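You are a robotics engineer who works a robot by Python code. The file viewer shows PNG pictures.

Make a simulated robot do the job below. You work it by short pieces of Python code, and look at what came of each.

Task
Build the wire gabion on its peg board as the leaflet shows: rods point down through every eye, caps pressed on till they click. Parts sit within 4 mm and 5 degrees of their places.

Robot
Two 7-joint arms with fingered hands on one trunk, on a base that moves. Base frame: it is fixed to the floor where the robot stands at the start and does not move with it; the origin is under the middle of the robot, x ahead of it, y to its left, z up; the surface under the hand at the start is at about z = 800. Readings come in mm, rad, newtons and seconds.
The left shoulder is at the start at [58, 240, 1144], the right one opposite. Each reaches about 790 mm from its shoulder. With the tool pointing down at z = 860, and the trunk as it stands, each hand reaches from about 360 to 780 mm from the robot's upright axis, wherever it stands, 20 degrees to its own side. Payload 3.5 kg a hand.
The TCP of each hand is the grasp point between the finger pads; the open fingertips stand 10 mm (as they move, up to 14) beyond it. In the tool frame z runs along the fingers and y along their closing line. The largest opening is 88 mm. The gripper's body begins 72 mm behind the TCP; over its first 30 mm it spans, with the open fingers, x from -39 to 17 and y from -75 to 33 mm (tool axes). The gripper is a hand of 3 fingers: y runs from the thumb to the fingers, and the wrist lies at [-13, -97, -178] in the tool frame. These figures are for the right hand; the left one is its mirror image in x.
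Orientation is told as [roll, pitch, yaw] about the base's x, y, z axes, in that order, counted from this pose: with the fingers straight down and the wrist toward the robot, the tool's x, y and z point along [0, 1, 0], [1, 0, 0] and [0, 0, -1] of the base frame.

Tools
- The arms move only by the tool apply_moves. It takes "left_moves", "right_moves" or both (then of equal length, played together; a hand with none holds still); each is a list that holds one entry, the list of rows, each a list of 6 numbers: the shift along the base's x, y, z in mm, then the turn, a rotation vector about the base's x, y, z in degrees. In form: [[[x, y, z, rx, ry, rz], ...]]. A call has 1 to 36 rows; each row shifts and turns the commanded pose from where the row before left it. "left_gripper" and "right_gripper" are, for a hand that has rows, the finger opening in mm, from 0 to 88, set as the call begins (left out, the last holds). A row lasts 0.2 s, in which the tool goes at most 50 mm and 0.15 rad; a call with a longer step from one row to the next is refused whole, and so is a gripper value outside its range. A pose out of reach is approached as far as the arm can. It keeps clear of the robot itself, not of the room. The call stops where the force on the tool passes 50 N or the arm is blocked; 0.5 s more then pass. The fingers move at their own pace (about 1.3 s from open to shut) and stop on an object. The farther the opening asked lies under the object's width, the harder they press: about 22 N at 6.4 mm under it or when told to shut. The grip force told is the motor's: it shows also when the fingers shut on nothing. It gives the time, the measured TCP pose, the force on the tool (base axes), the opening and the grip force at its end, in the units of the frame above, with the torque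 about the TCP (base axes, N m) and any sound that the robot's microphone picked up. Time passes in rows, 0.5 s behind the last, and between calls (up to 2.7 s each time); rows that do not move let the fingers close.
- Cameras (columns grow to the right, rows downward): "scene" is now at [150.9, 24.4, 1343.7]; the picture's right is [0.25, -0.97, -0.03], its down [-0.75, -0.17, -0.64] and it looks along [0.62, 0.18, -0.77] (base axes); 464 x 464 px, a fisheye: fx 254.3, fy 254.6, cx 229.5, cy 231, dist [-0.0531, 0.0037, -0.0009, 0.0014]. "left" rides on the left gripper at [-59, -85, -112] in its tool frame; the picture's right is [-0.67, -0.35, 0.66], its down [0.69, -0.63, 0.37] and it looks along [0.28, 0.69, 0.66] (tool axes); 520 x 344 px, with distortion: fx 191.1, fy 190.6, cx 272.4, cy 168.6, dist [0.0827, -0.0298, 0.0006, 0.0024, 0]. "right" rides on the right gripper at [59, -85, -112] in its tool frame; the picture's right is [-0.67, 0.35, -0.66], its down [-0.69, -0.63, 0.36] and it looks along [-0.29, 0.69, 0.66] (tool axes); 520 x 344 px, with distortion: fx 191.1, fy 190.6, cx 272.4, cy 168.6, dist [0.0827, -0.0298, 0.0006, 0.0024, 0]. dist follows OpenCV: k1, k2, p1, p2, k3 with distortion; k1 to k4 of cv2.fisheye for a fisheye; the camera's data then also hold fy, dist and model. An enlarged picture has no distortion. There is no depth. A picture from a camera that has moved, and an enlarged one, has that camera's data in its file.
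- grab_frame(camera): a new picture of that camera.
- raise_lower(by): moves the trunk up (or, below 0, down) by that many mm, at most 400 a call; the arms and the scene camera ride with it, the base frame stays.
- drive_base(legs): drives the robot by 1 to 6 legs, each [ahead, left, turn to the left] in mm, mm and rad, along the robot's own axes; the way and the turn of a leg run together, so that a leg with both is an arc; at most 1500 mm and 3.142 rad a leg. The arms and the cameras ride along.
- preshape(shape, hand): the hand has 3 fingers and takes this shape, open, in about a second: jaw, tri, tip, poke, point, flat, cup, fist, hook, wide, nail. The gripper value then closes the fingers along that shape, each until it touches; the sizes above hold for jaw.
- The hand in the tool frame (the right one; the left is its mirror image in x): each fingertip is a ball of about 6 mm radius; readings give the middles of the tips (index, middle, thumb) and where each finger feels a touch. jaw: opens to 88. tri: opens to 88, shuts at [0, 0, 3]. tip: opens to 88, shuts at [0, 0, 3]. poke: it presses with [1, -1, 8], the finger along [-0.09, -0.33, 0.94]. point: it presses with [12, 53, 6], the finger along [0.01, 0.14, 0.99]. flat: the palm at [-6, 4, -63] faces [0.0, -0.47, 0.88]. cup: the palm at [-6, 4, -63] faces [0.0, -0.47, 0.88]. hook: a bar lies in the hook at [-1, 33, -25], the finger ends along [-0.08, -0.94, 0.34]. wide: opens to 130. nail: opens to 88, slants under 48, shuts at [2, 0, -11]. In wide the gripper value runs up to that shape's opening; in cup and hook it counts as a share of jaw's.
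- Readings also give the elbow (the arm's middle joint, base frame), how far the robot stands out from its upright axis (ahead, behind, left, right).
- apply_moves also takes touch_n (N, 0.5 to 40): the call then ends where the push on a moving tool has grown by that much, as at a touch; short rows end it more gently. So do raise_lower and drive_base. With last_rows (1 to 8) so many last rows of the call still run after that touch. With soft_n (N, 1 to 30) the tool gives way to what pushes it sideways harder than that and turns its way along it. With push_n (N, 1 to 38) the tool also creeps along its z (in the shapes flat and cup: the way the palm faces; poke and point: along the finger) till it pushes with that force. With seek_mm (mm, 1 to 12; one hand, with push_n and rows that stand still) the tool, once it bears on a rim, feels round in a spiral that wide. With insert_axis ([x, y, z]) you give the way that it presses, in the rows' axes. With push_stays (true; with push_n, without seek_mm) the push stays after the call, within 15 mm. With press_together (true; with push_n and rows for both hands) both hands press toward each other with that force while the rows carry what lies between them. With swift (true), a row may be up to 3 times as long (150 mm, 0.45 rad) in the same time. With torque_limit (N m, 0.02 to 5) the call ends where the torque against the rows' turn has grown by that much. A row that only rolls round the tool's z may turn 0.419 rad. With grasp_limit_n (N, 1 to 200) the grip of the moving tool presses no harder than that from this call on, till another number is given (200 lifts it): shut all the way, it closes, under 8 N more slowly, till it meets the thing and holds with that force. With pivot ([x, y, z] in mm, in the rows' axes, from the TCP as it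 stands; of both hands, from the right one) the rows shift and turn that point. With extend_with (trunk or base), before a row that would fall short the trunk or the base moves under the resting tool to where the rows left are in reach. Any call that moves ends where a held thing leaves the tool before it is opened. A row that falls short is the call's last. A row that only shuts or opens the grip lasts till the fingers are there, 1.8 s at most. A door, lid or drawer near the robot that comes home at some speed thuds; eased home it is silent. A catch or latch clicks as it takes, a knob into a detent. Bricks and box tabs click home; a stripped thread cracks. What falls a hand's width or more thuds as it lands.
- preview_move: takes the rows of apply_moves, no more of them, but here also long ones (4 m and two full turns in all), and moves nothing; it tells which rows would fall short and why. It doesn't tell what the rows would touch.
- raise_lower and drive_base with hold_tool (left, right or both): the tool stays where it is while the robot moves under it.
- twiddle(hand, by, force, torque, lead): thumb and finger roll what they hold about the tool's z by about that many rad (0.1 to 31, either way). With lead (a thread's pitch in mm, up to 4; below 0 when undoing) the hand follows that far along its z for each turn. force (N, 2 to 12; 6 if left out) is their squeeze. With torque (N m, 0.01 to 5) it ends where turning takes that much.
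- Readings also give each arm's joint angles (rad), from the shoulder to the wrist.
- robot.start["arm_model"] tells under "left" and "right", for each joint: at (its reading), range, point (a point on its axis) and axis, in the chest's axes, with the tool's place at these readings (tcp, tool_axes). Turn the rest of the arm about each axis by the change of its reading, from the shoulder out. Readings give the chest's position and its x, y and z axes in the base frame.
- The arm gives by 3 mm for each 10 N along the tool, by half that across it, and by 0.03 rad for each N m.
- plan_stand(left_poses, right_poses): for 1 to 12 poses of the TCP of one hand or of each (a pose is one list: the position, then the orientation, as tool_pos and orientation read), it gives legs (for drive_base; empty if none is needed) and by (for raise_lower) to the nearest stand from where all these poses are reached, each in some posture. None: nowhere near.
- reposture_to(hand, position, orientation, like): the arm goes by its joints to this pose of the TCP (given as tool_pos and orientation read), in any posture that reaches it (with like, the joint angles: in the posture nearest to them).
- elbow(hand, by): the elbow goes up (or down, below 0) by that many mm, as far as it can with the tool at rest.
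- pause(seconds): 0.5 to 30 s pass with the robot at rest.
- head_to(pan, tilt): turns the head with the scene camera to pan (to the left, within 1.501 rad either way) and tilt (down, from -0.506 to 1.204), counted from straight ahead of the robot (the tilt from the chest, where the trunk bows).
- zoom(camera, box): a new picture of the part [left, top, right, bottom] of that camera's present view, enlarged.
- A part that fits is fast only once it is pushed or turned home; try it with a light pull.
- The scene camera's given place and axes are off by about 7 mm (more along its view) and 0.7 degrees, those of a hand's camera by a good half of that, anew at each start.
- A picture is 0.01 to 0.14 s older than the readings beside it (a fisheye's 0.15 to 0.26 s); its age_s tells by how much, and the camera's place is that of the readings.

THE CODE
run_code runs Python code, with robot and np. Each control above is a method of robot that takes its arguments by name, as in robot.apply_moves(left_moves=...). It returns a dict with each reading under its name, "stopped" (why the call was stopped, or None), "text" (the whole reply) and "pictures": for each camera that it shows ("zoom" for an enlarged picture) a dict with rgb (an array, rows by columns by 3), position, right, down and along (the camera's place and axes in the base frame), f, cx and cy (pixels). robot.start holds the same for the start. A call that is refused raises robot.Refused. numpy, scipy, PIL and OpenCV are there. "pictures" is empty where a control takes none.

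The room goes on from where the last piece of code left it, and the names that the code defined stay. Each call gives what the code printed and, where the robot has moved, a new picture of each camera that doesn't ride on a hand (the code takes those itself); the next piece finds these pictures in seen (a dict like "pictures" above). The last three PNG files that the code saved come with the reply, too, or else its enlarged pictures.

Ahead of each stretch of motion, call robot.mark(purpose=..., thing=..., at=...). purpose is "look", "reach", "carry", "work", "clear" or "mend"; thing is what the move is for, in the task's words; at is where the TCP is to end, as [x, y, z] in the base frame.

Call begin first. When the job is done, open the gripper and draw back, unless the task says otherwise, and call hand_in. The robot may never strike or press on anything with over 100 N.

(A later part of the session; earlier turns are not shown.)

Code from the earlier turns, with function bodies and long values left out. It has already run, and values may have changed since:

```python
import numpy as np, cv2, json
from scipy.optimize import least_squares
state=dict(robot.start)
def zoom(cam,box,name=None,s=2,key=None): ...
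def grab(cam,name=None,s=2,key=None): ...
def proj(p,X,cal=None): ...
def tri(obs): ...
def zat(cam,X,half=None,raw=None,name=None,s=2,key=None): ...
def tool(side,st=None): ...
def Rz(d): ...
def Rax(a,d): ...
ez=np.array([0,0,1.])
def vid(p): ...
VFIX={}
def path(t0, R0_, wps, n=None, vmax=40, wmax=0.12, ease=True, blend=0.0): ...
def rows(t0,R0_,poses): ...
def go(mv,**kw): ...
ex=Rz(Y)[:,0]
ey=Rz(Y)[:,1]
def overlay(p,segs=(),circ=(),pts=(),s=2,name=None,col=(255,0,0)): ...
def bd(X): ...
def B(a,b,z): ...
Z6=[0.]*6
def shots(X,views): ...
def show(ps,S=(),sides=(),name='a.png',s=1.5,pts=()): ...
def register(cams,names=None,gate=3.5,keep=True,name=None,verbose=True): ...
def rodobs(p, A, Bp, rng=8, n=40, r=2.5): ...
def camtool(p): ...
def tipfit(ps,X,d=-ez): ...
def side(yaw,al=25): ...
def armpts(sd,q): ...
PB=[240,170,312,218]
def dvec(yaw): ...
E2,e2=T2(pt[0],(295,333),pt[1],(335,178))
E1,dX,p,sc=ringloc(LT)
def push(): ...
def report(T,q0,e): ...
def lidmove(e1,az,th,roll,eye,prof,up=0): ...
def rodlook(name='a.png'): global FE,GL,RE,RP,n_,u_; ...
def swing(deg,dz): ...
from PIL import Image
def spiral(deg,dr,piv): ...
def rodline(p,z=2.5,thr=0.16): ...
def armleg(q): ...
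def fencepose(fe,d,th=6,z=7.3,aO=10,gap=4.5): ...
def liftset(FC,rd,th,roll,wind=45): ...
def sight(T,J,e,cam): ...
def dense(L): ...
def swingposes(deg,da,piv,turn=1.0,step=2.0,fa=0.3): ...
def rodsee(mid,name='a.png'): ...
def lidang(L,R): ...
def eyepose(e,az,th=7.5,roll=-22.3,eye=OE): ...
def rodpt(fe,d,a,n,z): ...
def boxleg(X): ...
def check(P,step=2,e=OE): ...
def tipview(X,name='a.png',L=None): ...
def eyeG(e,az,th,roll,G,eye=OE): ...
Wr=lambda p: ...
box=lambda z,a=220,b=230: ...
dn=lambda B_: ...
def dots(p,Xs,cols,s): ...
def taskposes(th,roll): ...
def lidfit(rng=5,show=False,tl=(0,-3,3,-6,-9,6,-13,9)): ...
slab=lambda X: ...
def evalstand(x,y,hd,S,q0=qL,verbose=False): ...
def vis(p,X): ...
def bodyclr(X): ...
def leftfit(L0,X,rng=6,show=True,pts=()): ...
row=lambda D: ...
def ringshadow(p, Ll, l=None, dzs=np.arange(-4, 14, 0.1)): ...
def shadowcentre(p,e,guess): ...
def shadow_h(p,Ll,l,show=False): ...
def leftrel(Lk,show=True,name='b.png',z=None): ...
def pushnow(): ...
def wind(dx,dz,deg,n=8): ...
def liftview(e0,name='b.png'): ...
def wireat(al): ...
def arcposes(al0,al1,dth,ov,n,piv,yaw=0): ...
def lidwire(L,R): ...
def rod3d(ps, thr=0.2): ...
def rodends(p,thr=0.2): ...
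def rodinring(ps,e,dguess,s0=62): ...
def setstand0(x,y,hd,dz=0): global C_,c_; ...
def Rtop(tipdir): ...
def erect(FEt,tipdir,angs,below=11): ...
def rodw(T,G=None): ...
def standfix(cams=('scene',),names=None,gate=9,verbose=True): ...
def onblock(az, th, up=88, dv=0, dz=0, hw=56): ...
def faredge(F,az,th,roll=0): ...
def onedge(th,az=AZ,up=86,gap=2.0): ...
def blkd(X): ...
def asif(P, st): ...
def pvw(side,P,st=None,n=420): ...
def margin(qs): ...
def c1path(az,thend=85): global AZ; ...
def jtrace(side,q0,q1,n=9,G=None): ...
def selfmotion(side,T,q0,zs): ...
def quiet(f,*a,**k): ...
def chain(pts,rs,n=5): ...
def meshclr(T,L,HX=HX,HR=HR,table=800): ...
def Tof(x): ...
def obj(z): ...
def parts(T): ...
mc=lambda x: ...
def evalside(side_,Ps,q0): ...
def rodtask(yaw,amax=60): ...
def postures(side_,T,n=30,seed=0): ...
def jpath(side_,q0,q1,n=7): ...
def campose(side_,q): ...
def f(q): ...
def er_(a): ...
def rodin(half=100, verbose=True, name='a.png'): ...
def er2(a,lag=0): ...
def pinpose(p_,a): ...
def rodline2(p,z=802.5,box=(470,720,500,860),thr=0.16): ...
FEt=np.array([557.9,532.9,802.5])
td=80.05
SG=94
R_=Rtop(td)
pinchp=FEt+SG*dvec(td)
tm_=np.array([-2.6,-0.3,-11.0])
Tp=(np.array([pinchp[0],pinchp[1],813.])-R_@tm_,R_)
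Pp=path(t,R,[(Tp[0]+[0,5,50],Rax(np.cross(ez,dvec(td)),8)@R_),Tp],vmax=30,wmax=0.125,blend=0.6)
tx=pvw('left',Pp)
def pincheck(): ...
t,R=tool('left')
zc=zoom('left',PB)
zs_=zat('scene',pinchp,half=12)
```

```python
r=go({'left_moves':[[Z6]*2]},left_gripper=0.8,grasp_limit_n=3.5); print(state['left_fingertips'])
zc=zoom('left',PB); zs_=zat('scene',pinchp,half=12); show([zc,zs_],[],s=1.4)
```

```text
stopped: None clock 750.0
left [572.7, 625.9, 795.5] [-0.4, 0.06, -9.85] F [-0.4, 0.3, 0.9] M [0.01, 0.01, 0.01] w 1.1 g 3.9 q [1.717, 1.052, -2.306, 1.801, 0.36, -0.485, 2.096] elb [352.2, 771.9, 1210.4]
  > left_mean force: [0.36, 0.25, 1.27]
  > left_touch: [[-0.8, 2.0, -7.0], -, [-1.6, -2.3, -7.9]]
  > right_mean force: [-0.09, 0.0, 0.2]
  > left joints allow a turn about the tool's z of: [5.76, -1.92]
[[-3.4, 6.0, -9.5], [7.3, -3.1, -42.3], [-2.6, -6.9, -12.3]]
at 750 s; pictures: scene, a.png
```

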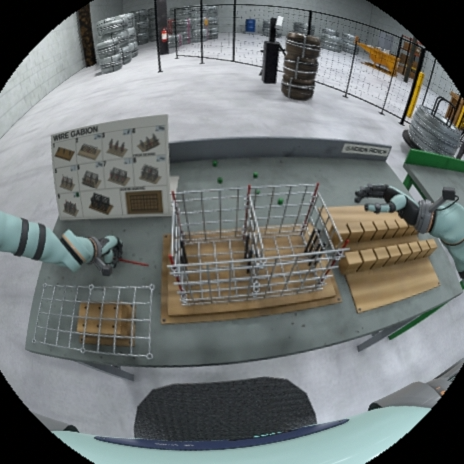

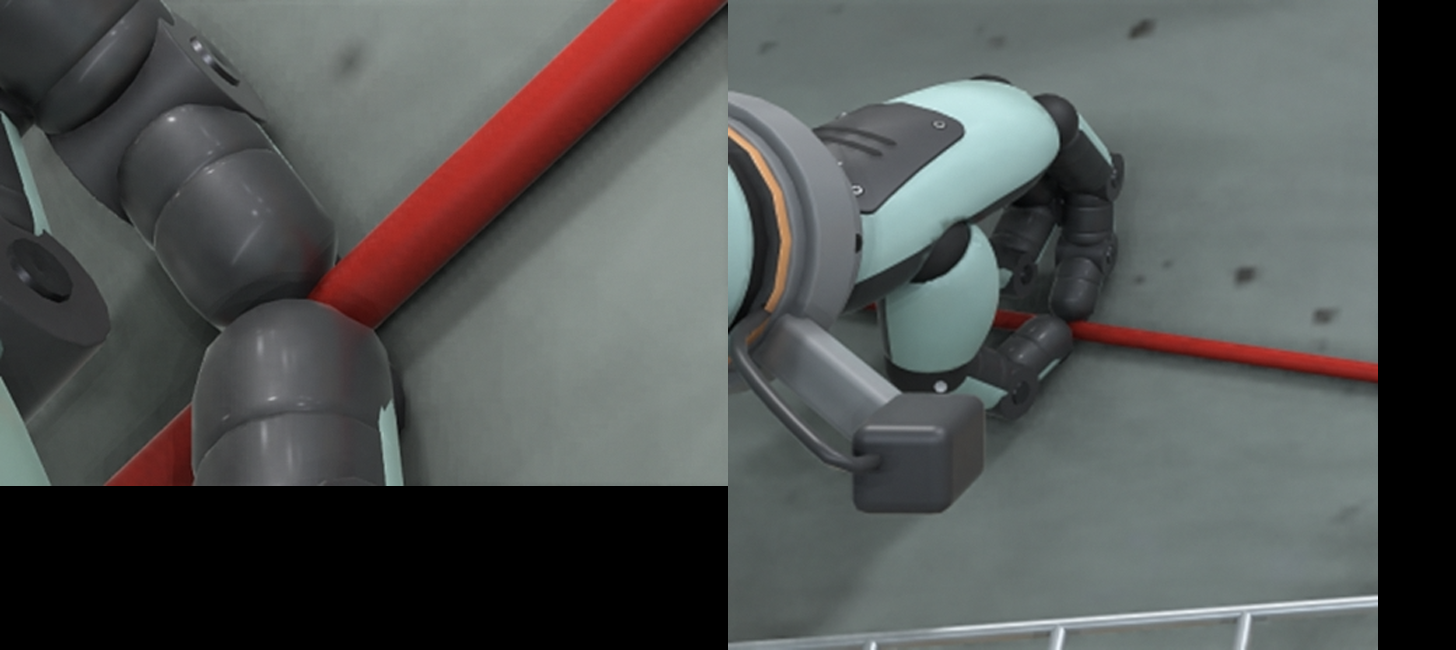

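```python
t,R=tool('left'); pin_t=np.array([-3,-0.5,-6.3]); pw=t+R@pin_t; Lp=200-SG; hd_=dvec(80); ax=np.cross(ez,hd_); Rb=R
def pinpose(p_,a,dy=0): Rr_=Rz(dy)@Rax(ax,a)@Rb; return np.array(p_,float)-Rr_@pin_t,Rr_
Pe=[pinpose(pw+[0,0,dz],a) for dz,a in[(3,0),(10,0),(20,2)]]
for a in(7,13,20,27,34,41,48,55,62,69,76,82,87,89.5):
    Pe.append(pinpose(pw+[0,0,18+Lp*np.sin(np.radians(a))+0.25*a]+[-8*a/90,0,0],a))
qs,s_=evalside('left',Pe,state['left_joint angles']); tx=pvw('left',Pe); print(len(Pe),s_,qs[-1].round(2).tolist(),Pe[-1][0],tx)
def at_(v,u,ztip,yw,al=0): R_=side(yw,al); return B(v,u,ztip)+Lp*ez-R_@pin_t,R_
def carrypath(T0):
    return path(*T0,[at_(25,305,195,-106),at_(0,160,200,-118),at_(-55,45,192,-128),at_(-79,1,183,-130)],vmax=36,wmax=0.1,blend=0.9)
Pc=carrypath(Pe[-1]); Pi=[at_(-80,0,z,-130,al) for z,al in[(153,0),(130,0),(105,5),(85,12),(78,15)]]
qs2,s_=evalside('left',Pc+Pi,qs[-1]); print(len(Pc),s_,pvw('left',Pe[::2]+Pc+Pi)); print([bd(T[0]+T[1]@(pin_t+[Lp,0,0])).round().tolist() for T in Pc])
if 'every row' in tx:
    robot.mark(purpose='carry',thing='last rod',at=Pe[-1][0].tolist())
    r=go({'left_moves':[rows(t,R,Pe)]}); print(state['left_fingertips'])
    t,R=tool('left'); c=t+R@[5,-2,-8]; show([zat('left',c,half=130),zat('scene',c,half=45),zoom('left',PB)],[np.array([t+R@(pin_t+[-SG,0,0]),t+R@(pin_t+[Lp,0,0])])],s=1.3)
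```

```text
17 err 0.1 min|q6| 0.00 margins [1.21, 1.24, 0.28, 0.7, 2.22, 1.56, 1.0] maxstep 0.19 [1.21, 1.23, -1.79, 1.32, 0.33, 1.31, 1.88] [563.1 616.8 945.2] every row is in reach
16 err 0.1 min|q6| 0.49 margins [1.28, 1.08, 0.79, 0.67, 2.24, 1.59, 0.71] maxstep 0.10 every row is in reach
[[45.0, 343.0, 39.0], [41.0, 335.0, 71.0], [37.0, 327.0, 104.0], [33.0, 319.0, 136.0], [28.0, 311.0, 168.0], [24.0, 294.0, 189.0], [18.0, 266.0, 196.0], [13.0, 233.0, 197.0], [7.0, 200.0, 199.0], [-1.0, 167.0, 199.0], [-12.0, 136.0, 198.0], [-26.0, 105.0, 196.0], [-41.0, 75.0, 194.0], [-56.0, 45.0, 191.0], [-71.0, 16.0, 186.0], [-79.0, 1.0, 183.0]]
stopped: None clock 753.9
left [564.0, 619.1, 944.8] [-89.78, 0.17, -10.03] F [0.1, -0.1, 0.0] M [0.01, 0.0, 0.01] w 0.1 g 3.5 q [1.281, 1.222, -1.909, 1.34, 0.398, 1.337, 1.82] elb [297.1, 823.1, 1139.8]
  > left_touch: [[-1.6, 1.4, -5.0], -, [-2.1, -2.3, -5.3]]
  > left joints allow a turn about the tool's z of: [1.047, -1.047]
[[-2.8, 5.0, -10.3], [6.8, -2.8, -45.6], [-2.1, -4.5, -12.4]]
at 754 s; pictures: scene, a.png
```

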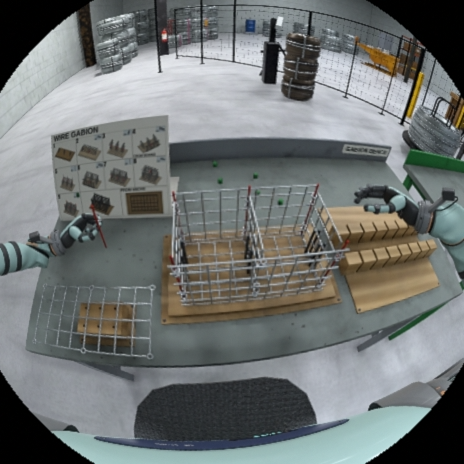

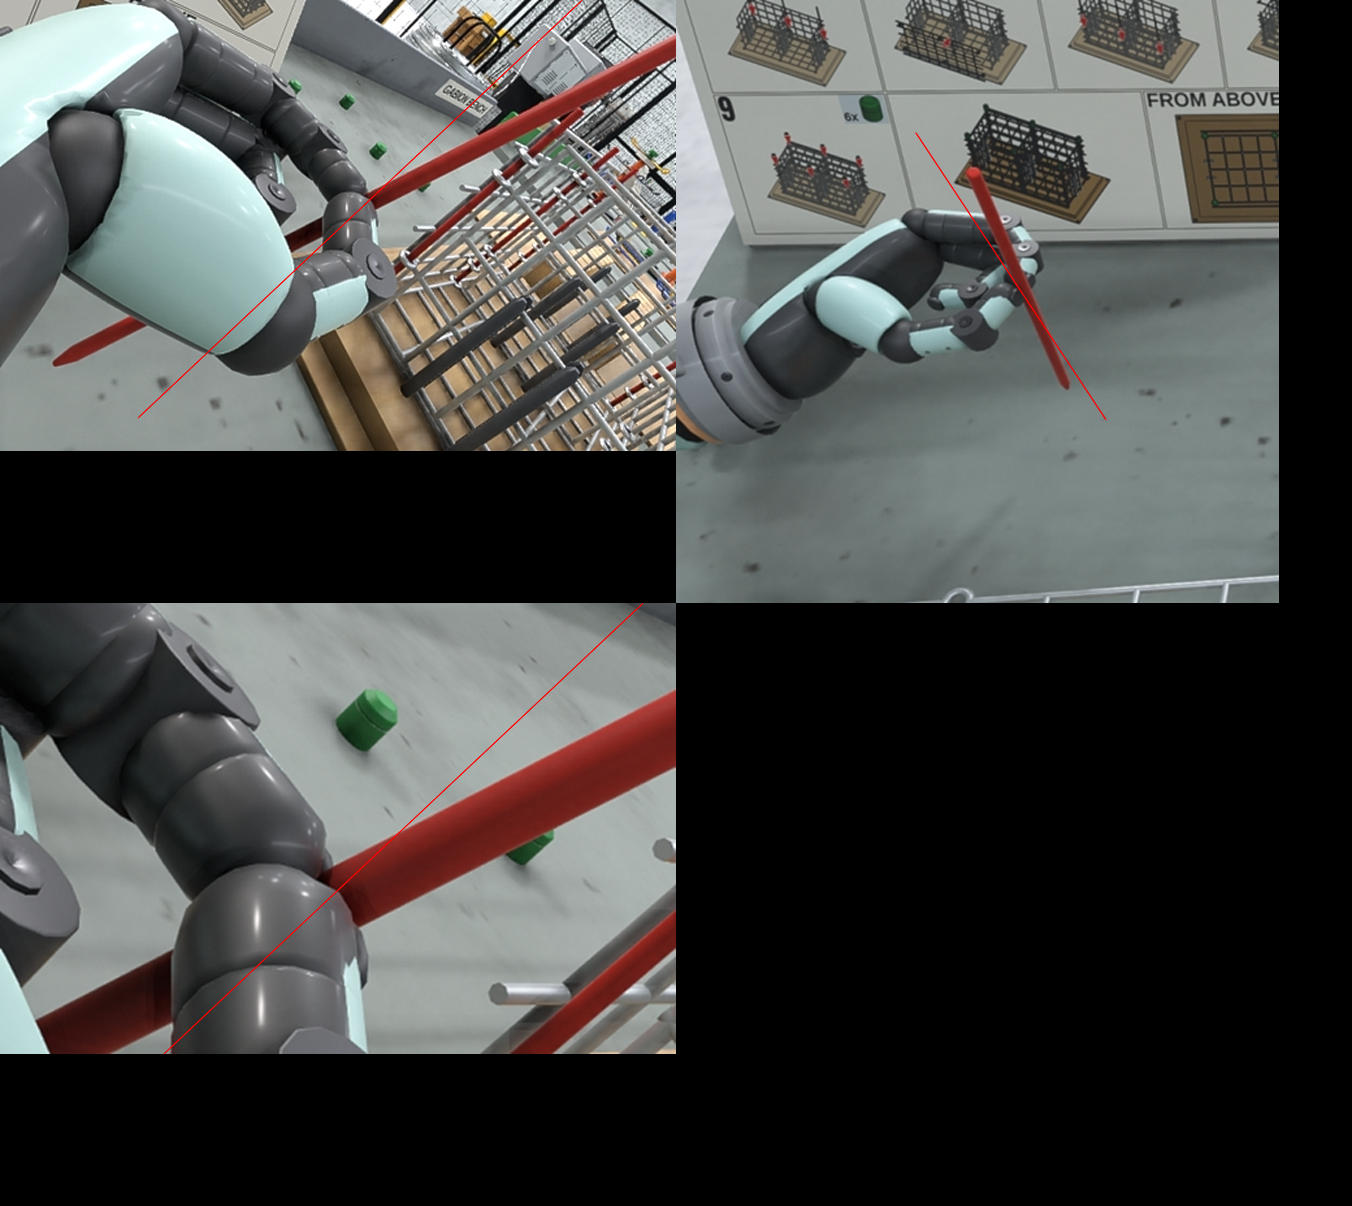

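```python
def rod3(ps,A,Bq,rng=10):
    d=(Bq-A)/np.linalg.norm(Bq-A); n1=np.cross(d,[1,0.3,0.1]); n1/=np.linalg.norm(n1); n2=np.cross(d,n1); a_,b_=A.copy(),Bq.copy()
    for it in range(4):
        O=[rodobs(p_,a_,b_,rng if it==0 else 3) for p_ in ps if p_ is not None]; ob=sum(O,[])
        f=lambda x: np.r_[[(a_+x[0]*n1+x[1]*n2+(b_-a_+(x[2]-x[0])*n1+(x[3]-x[1])*n2)*s-X)@m for s,X,m,_ in ob],x*0.01]
        s=least_squares(f,np.zeros(4),loss='cauchy',f_scale=0.4); x=s.x; a_,b_=a_+x[0]*n1+x[1]*n2,b_+x[2]*n1+x[3]*n2
    print('n',[len(o) for o in O],'rms %.2f'%np.sqrt(np.mean(s.fun[:-4]**2))); return a_,b_
register(['scene','left','right'],verbose=False)
t,R=tool('left'); c=t+R@pin_t; pl=zat('left',c,half=170); ps_=zat('scene',c,half=45); pr=zat('right',c,half=45)
rd_t=np.array([np.cos(np.radians(20)),0,-np.sin(np.radians(20))])
a_,b_=rod3([pl,ps_,pr],c-SG*R@rd_t,c+Lp*R@rd_t,14); tc,Rc=camtool(pl)
d_=(b_-a_)/np.linalg.norm(b_-a_); print(a_,b_,'in tool',(Rc.T@(a_-tc)).round(1),(Rc.T@(b_-tc)).round(1),(Rc.T@d_).round(3).tolist())
pt=shots(b_-8*d_,[('scene',14),('left',30),('right',20)]); tp_,e_=tipfit(pt,b_,d_); print('tip',tp_,e_,None if tp_ is None else Rc.T@(tp_-tc),tc-t)
show([pl,ps_,pr],[np.array([a_,b_])],s=1.2,pts=[tp_] if tp_ is not None else [])
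```

```text
n [21, 36, 31] rms 0.42
[ 549.   599.6 1037.7] [583.2 650.  844.9] in tool [-92.5 -11.5  21.6] [100.3  14.1 -33.7] [0.954, 0.127, -0.273]
tip [582.3 650.7 847.6] [2.6 1.2 2.2] [ 97.6  13.  -34.2] [-0.2 -0.   0.4]
at 754 s; pictures: a.png
```

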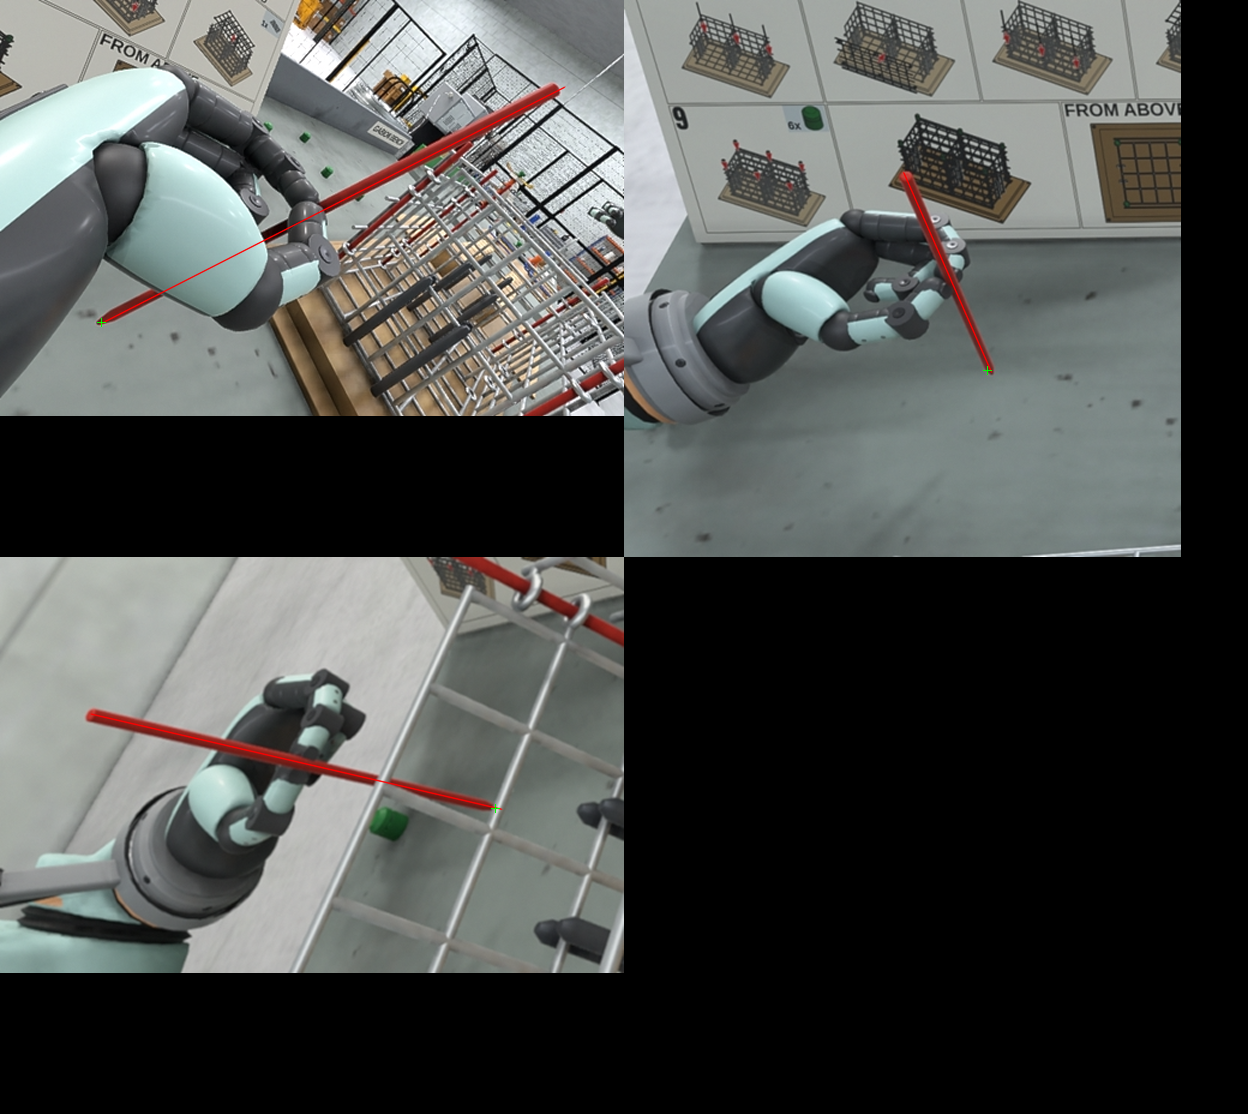

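```python
ROD_t=(Rc.T@(a_-tc),np.array([99.5,13.8,-33.7])); rd_t=Rc.T@d_
ps=shots(B(-80,0,140),[('scene',12),('right',24)])+shots(B(-80,0,30),[('scene',12),('right',24)])
def ring(v,u,z,r=6): th=np.linspace(0,2*np.pi,33); return np.array([B(v+r*np.cos(a),u+r*np.sin(a),z) for a in th])
show(ps,[ring(-80,0,z) for z in(146.5,127,47,26.5,2.6)],s=1.3)
```

```text
at 754 s; pictures: a.png
```

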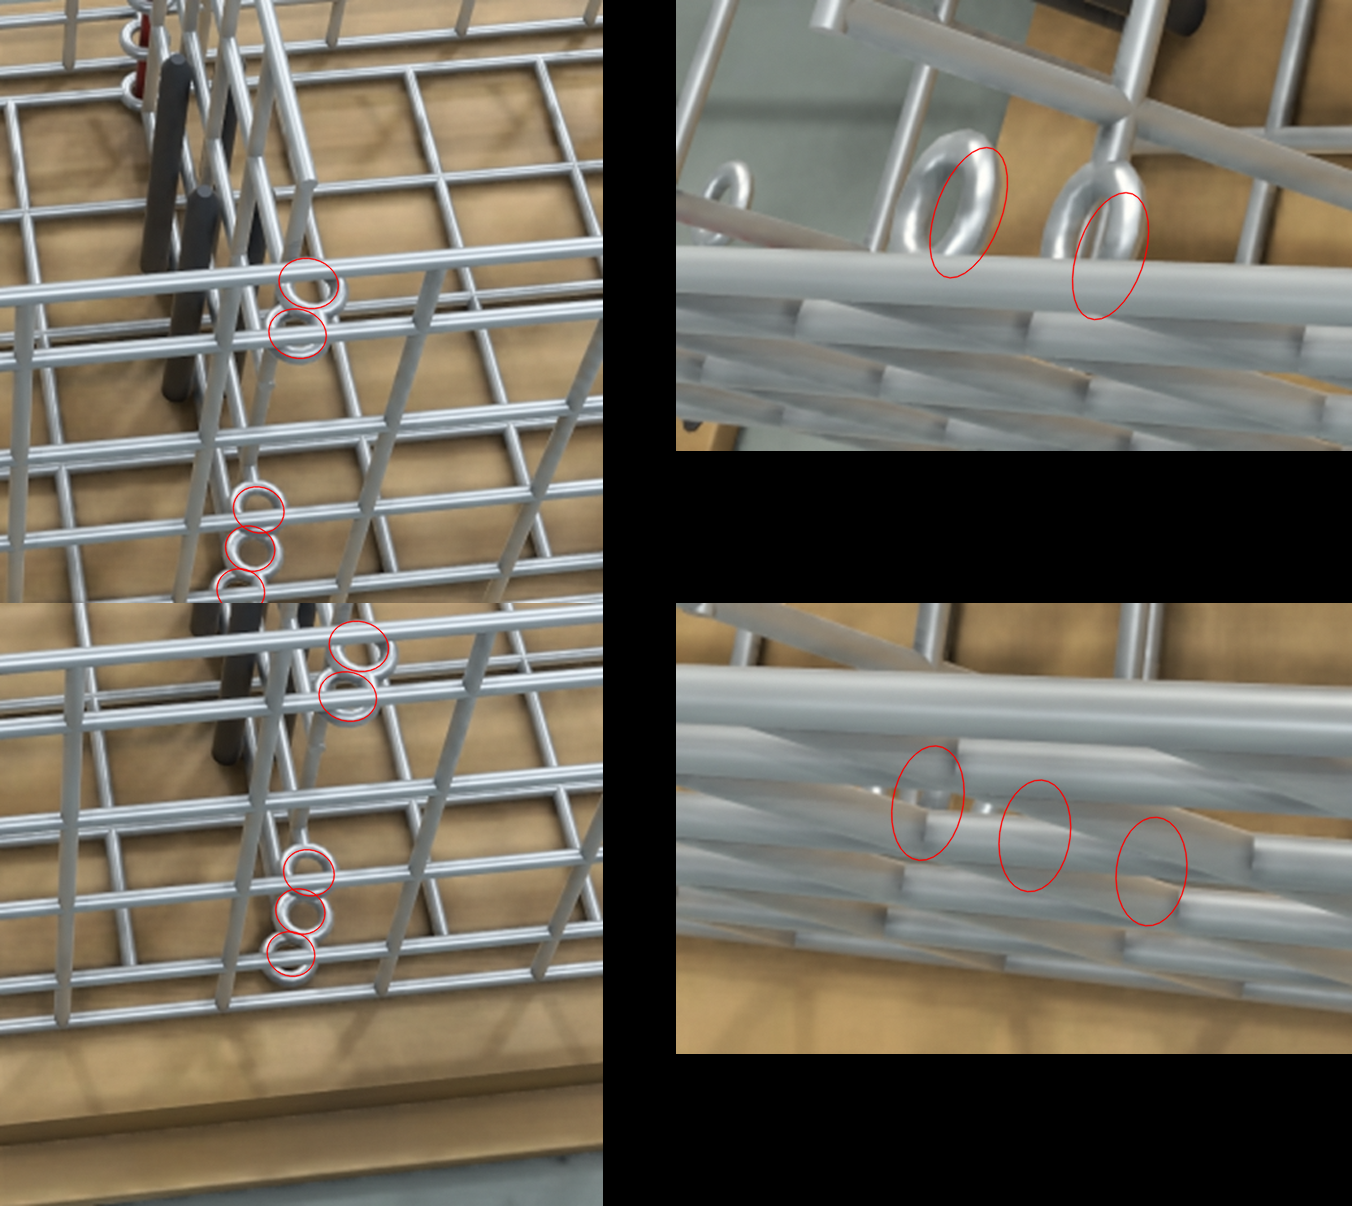

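```python
EYE,e_=tri([(ps[0],np.array([315,291])/1.3),(ps[1],np.array([952-676,195])/1.3)]); print('eye',bd(EYE),e_)
EY2,e_=tri([(ps[0],np.array([300,333])/1.3),(ps[1],np.array([1095-676,222])/1.3)]); print('eye2',bd(EY2),e_)
def sideR(yw,al,rl): R_=side(yw,al); return Rax(R_[:,2],rl)@R_
def tipat2(v,u,z,yw,al,rl): R_=sideR(yw,al,rl); return B(v,u,z)-R_@ROD_t[1],R_
def lean(R_,d=None): x=-(R_@(rd_t if d is None else d)); return np.degrees(np.arctan2([x@ex,x@ey],x[2])).round(1)
for rl in(-8,-11,-14): print(rl,lean(sideR(-130,-4,rl)))
YW,AL,RL_=-130,-4,-12
t,R=tool('left')
Pc=path(t,R,[tipat2(25,315,192,-106,-1,-4),tipat2(0,160,202,-118,-3,-9),tipat2(-55,45,194,-128,AL,RL_),tipat2(-81,-5,180,YW,AL,RL_)],vmax=38,wmax=0.1,blend=0.9)
qs,s_=evalside('left',Pc,state['left_joint angles']); tx=pvw('left',Pc); print(len(Pc),s_,qs[-1].round(2).tolist(),tx)
print([bd(T[0]+T[1]@ROD_t[1]).round().tolist() for T in Pc]); J=armpts('left',qs[-1])[0]; print('wrist',bd(J[5]),'elbow',bd(J[3]),'TCP',bd(Pc[-1][0]))
```

```text
eye [-80.8  -0.5 148.1] [2. 2.]
eye2 [-79.1   0.  128.9] [1.9 1.9]
-8 [-8.2 -8.7]
-11 [ -6.1 -10.8]
-14 [ -4.1 -12.8]
15 err 0.1 min|q6| 0.56 margins [1.16, 1.06, 0.67, 0.63, 2.08, 1.56, 0.6] maxstep 0.13 [1.78, 0.76, -1.74, 1.85, 0.78, 0.56, 2.29] every row is in reach
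[[65.0, 366.0, 43.0], [56.0, 355.0, 77.0], [46.0, 343.0, 111.0], [37.0, 331.0, 145.0], [29.0, 316.0, 176.0], [21.0, 290.0, 192.0], [15.0, 254.0, 196.0], [9.0, 217.0, 198.0], [2.0, 180.0, 200.0], [-9.0, 144.0, 200.0], [-24.0, 110.0, 199.0], [-40.0, 77.0, 196.0], [-56.0, 43.0, 192.0], [-73.0, 11.0, 184.0], [-81.0, -5.0, 180.0]]
wrist [-37.4 165.7 277.7] elbow [-106.6  417.1  398.5] TCP [-94.8 -28.9 282.3]
at 754 s; pictures: scene
```

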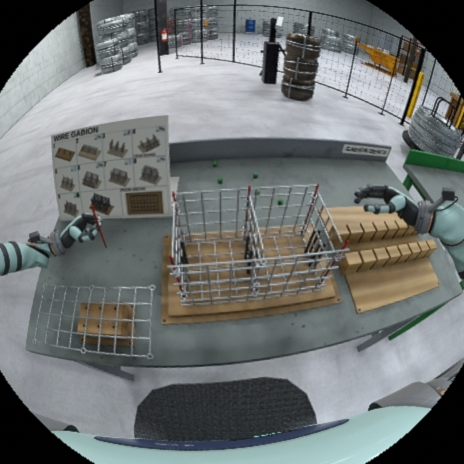

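```python
robot.mark(purpose='carry',thing='last rod',at=Pc[-1][0].tolist())
r=go({'left_moves':[rows(t,R,Pc)]}); print(state['left_fingertips'])
def aim3():
    global ROD_t,rd_t,tipw,dw,pt
    register(['scene','left'],verbose=False)
    t,R=tool('left'); c=t+R@pin_t
    # set the right camera by the two upper eyes
    raw=grab('right'); v=vid(raw); VFIX.pop(v,None); pe=zoom('right',RB)
    f=lambda x: (VFIX.__setitem__(v,np.r_[x,0,0,0]),np.r_[proj(pe,E1)[0]-RE1,proj(pe,E2)[0]-RE2,x/0.02])[1]
    x=least_squares(f,np.zeros(3),x_scale=1e-3).x; f(x)
    pl=zat('left',c+R@[30,0,0],half=150); ps_=zat('scene',c,half=55); pr=zat('right',c,half=110,raw=raw)
    a_,b_=rod3([pl,ps_,pr],t+R@ROD_t[0],t+R@ROD_t[1],12); dw=(b_-a_)/np.linalg.norm(b_-a_)
    pt=[zat('scene',b_+8*dw,half=14),zat('right',b_+8*dw,half=34,raw=raw),zat('left',b_+8*dw,half=34)]; tp_,e_=tipfit(pt,b_,dw)
    print('line tip',bd(b_),'tip',None if tp_ is None else bd(tp_),e_,'lean',lean(np.eye(3),dw),'dir in tool',(R.T@dw).round(3).tolist())
    tipw=b_ if tp_ is None else b_+dw*((tp_-b_)@dw)
    ROD_t=(R.T@(tipw-200*dw-t),R.T@(tipw-t)); rd_t=R.T@dw; print('tip in tool',ROD_t[1])
    show(pt+[zoom('left',PB)],[ring(*bd(E1)),np.array([tipw-30*dw,tipw+35*dw])],s=1.3,pts=[tipw])
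E1,E2=B(-81.6,-1.2,146.5),B(-80,-0.5,127)
raw=grab('right'); u_=proj(raw,B(-80,0,140))[0]; RB=[round(u_[0]-24),round(u_[1]-16),round(u_[0]+24),round(u_[1]+16)]
pe=zoom('right',RB); Image.fromarray(overlay(pe,[ring(*bd(E1)),ring(*bd(E2))],s=2)).save('b.png')
t,R=tool('left'); show([zat('scene',t+R@pin_t,half=55),zat('right',t+R@pin_t,half=110)],[np.array([t+R@ROD_t[0],t+R@ROD_t[1]])],s=1.3)
```

```text
stopped: None clock 758.0
left [455.3, 237.0, 1103.1] [-94.02, 11.92, -40.62] F [0.2, 0.6, -0.8] M [0.0, 0.02, -0.01] w 0.1 g 3.7 q [1.78, 0.764, -1.73, 1.876, 0.813, 0.531, 2.265] elb [402.4, 683.7, 1222.0]
  > left_touch: [[-2.0, 2.1, -4.7], -, [-2.1, -0.8, -7.2]]
  > left joints allow a turn about the tool's z of: [2.618, -0.873]
[[-3.9, 5.3, -9.5], [6.8, -2.8, -45.6], [-3.1, -5.0, -11.8]]
at 758 s; pictures: scene, b.png, a.png
```

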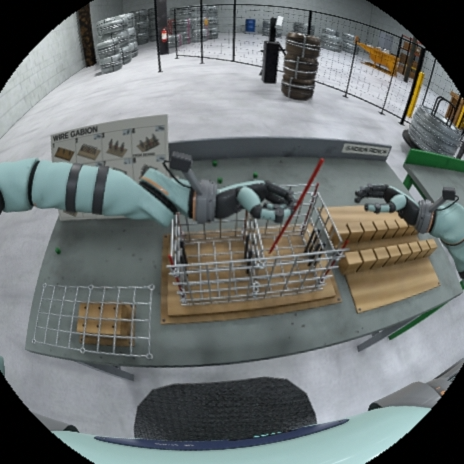

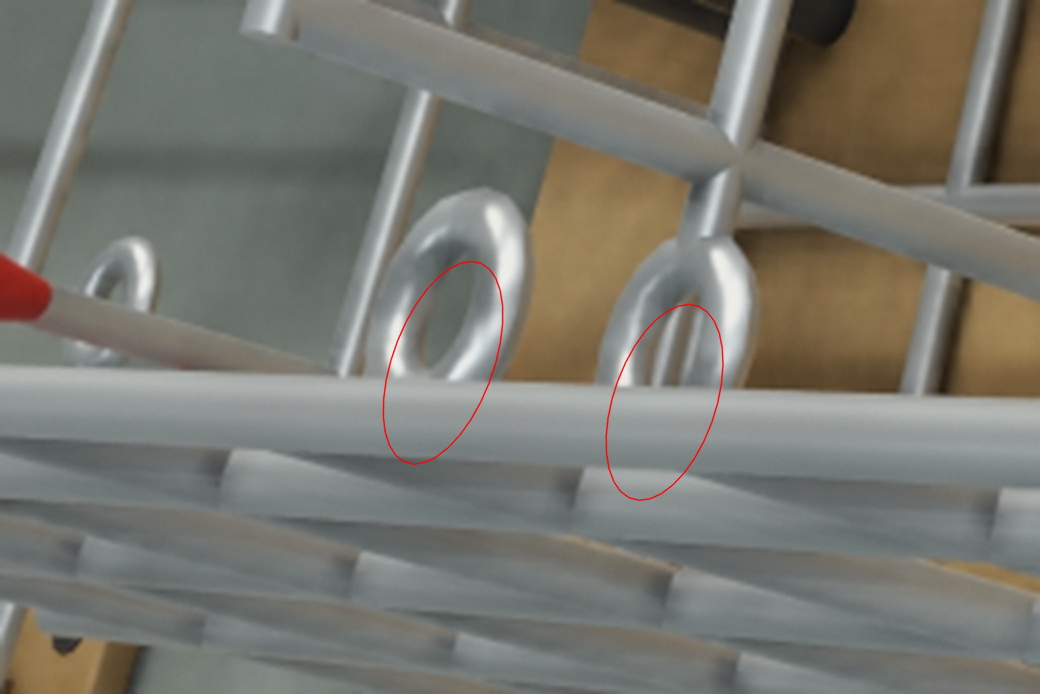

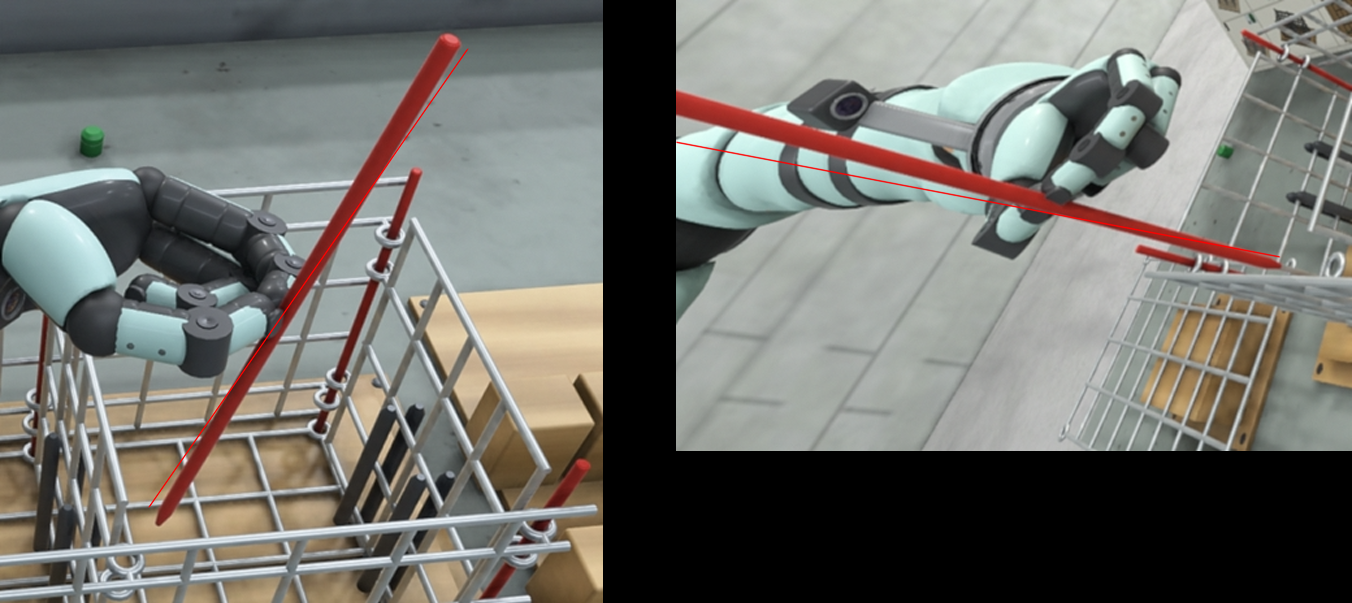

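```python
RE1=np.array([450,301])/2; RE2=np.array([677,348])/2
aim3()
print(lean(np.eye(3),dw),bd(tipw),bd(E1))
pl=zat('left',E1,half=30); ps_=zat('scene',E1,half=9); Image.fromarray(np.hstack([overlay(pl,[ring(*bd(E1)),ring(*bd(E2))],s=1.4),overlay(ps_,[ring(*bd(E1)),ring(*bd(E2))],s=1.4)[:482]])).save('b.png')
```

```text
n [24, 34, 33] rms 1.43
line tip [-88.7  -6.4 180.1] tip [-87.6  -6.4 179.4] [0.6 1.2 1.5] lean [ -2.2 -10.6] dir in tool [0.97, 0.099, -0.224]
tip in tool [102.5  10.8 -27. ]
[ -2.2 -10.6] [-88.7  -6.3 179.4] [-81.6  -1.2 146.5]
Traceback (most recent call last):
  File "code497", line 4, in <module>
    pl=zat('left',E1,half=30); ps_=zat('scene',E1,half=9); Image.fromarray(np.hstack([overlay(pl,[ring(*bd(E1)),ring(*bd(E2))],s=1.4),overlay(ps_,[ring(*bd(E1)),ring(*bd(E2))],s=1.4)[:482]])).save('b.png')
                                                                           ~~~~~~~~~^^^^^^^^^^^^^^^^^^^^^^^^^^^^^^^^^^^^^^^^^^^^^^^^^^^^^^^^^^^^^^^^^^^^^^^^^^^^^^^^^^^^^^^^^^^^^^^^^^^^^^^^^^
ValueError: all the input array dimensions except for the concatenation axis must match exactly, but along dimension 0, the array at index 0 has size 486 and the array at index 1 has size 482
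at 758 s; pictures: a.png
```

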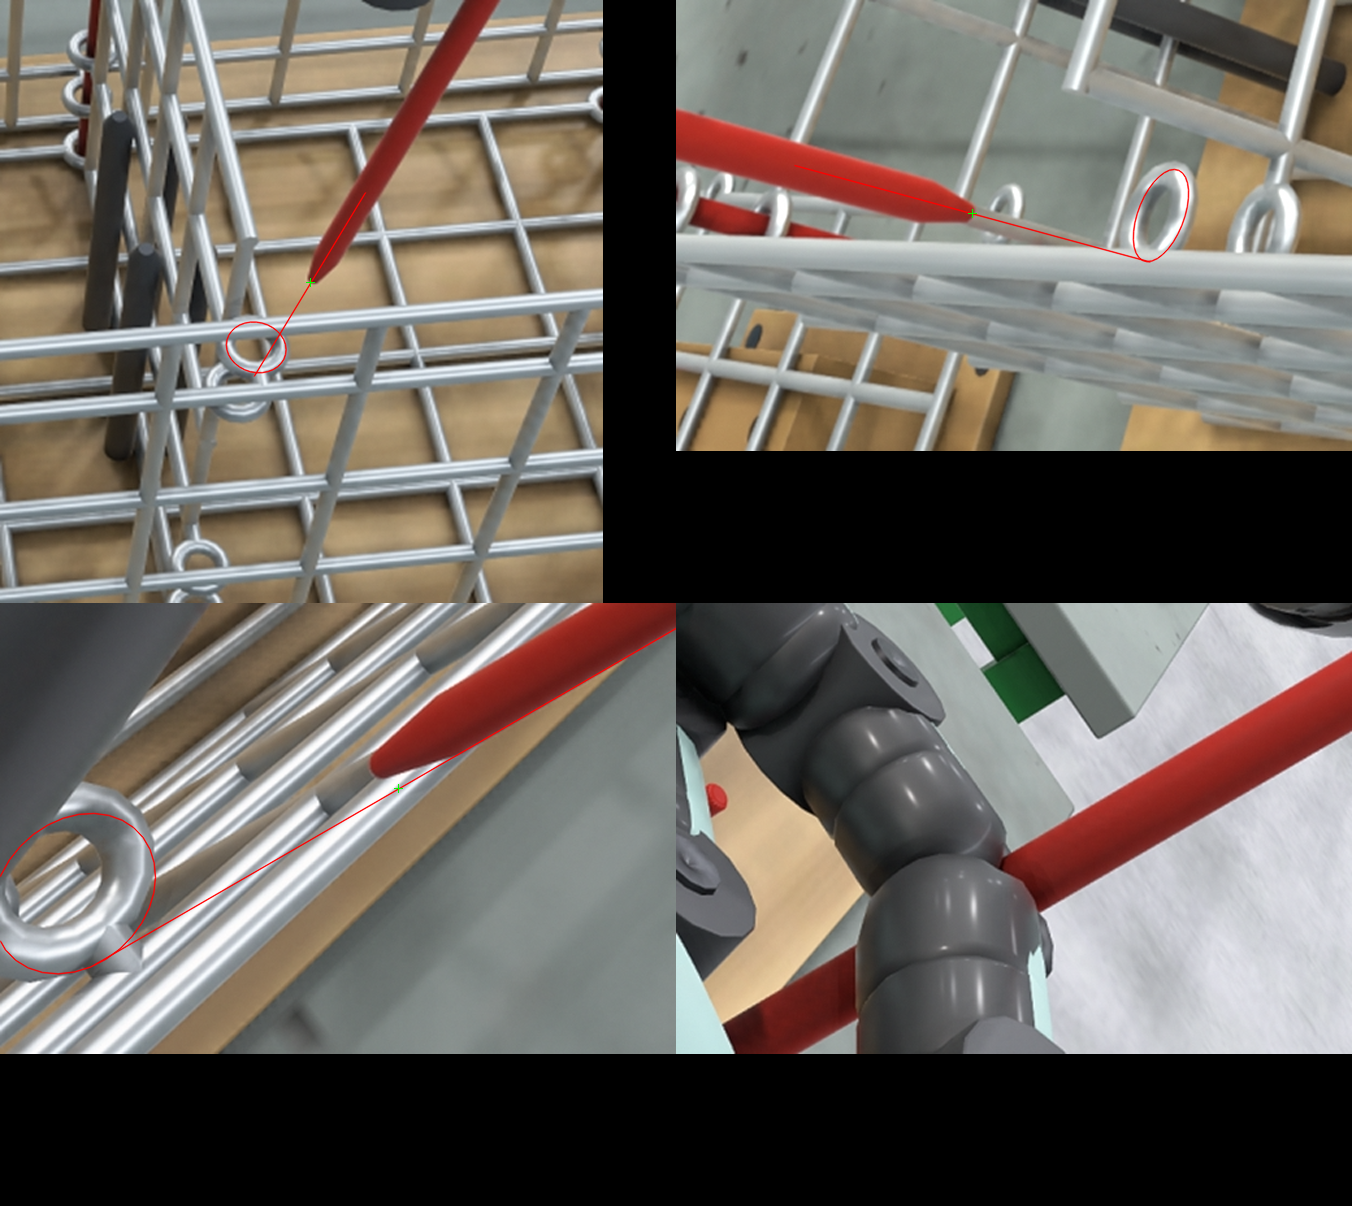

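```python
t,R=tool('left'); tip0=B(-88.1,-6.3,179.4); tg=B(-81.4,-2.0,154.5)
D=tg-tip0; Dh=D*[1,1,0]
robot.mark(purpose='carry',thing='last rod',at=(t+D).tolist())
r=go({'left_moves':[[row(0.85*Dh+[0,0,-3]),row(0.15*Dh+[0,0,-13]),row([0,0,D[2]+16])]]}); print(state['left_fingertips'])
aim3()
```

```text
stopped: None clock 759.0
left [461.5, 239.7, 1076.0] [-94.14, 11.97, -40.68] F [0.0, -1.1, 0.0] M [0.01, 0.0, 0.05] w 0.1 g 3.7 q [1.73, 0.738, -1.754, 1.827, 0.766, 0.574, 2.238] elb [405.7, 682.7, 1202.6]
  > left_touch: [[-2.6, 1.7, -5.4], -, [-1.0, -0.8, -5.7]]
  > left joints allow a turn about the tool's z of: [2.443, -0.873]
[[-3.9, 5.3, -9.5], [6.8, -2.8, -45.6], [-3.1, -5.0, -11.8]]
n [22, 36, 35] rms 0.37
line tip [-80.3  -2.3 152.7] tip [-80.   -3.8 154.2] [1.1 0.8 0.4] lean [ -2.6 -10.2] dir in tool [0.968, 0.111, -0.226]
tip in tool [100.2  10.7 -29.5]
at 759 s; pictures: scene, a.png
```

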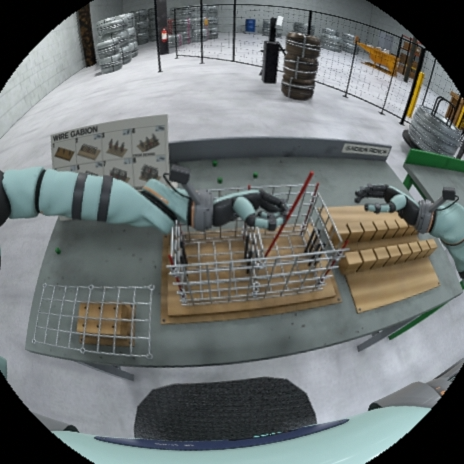

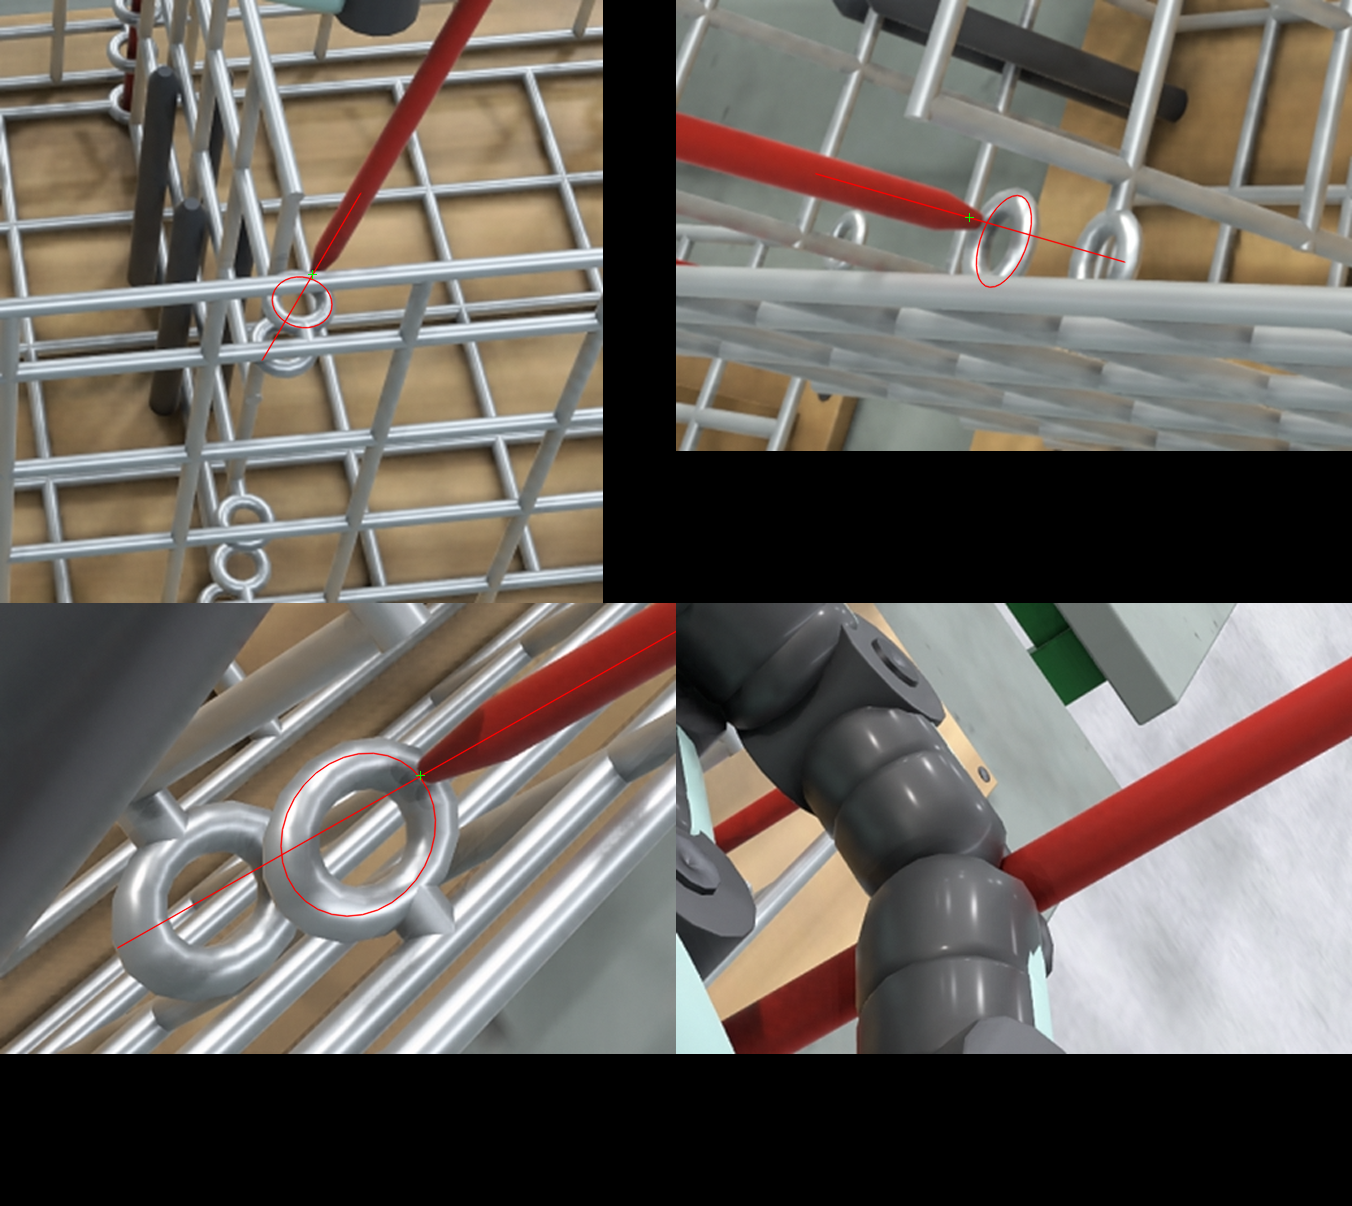

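```python
t,R=tool('left'); tipw=B(-80.3,-2.3,152.7); pin_t=R.T@(tipw-108*dw-t); print(pin_t)
def ppose(p_,al,rl): R_=sideR(YW,al,rl); return np.array(p_,float)-R_@pin_t,R_
Ee=B(-81.0,-0.9,146.5); vert=-ez
Pf=[]
for depth,f_,al,rl in[(-1,0,-4,-12),(5,0.05,-4,-12),(8,0.35,-4,-10),(10,0.7,-4,-8),(13,1,-4,-6.5),(19,1,-3,-6.5),(26,1,-2,-6.5),(34,1,0,-6.5)]:
    d_=dw*(1-f_)+vert*f_; d_/=np.linalg.norm(d_); Pf.append(ppose(Ee-(108-depth)*d_,al,rl))
print(np.round(rows(t,R,Pf),1)); print(bd(Pf[-1][0]))
robot.mark(purpose='work',thing='last rod: down through the front middle eyes',at=Pf[-1][0].tolist())
r=go({'left_moves':[rows(t,R,Pf)]}); print(state['left_fingertips'])
t,R=tool('left'); pw=t+R@pin_t; ROD_t=(R.T@(pw+92*ez-t),R.T@(pw-108*ez-t)); aim3()
```

```text
[-2.6 -1.2 -5.4]
[[-0.9  1.2 -5.2  0.  -0.  -0.2]
 [ 0.3  2.  -5.7  0.   0.   0. ]
 [ 1.   5.8 -2.1 -1.3 -1.5  0.1]
 [ 1.1  6.4 -1.4 -1.3 -1.5  0.1]
 [ 0.9  5.3 -2.8 -1.  -1.1  0.1]
 [ 0.   0.  -6.1  0.8 -0.6 -0. ]
 [ 0.   0.  -7.1  0.8 -0.6 -0. ]
 [ 0.1  0.1 -8.2  1.5 -1.3  0. ]]
[-84.3  -5.3 217.7]
stopped: None clock 761.2
left [461.7, 260.5, 1038.8] [-90.13, 6.42, -40.11] F [0.4, -0.1, 0.2] M [-0.03, 0.01, 0.01] w 0.1 g 3.5 q [1.632, 0.757, -1.761, 1.803, 0.663, 0.618, 2.103] elb [403.3, 696.8, 1175.1]
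  > left joints allow a turn about the tool's z of: [2.094, -0.873]
[[-3.0, 4.0, -11.2], [6.8, -2.8, -45.6], [-3.1, -5.0, -11.8]]
n [4, 6, 14] rms 0.19
line tip [-77.  -0. 114.] tip [-77.5  -0.7 122.8] [2.  1.3 0.9] lean [-9.3 -3.5] dir in tool [0.97, 0.181, -0.159]
tip in tool [95.7 13.5 -9.3]
at 761 s; pictures: scene, a.png
```

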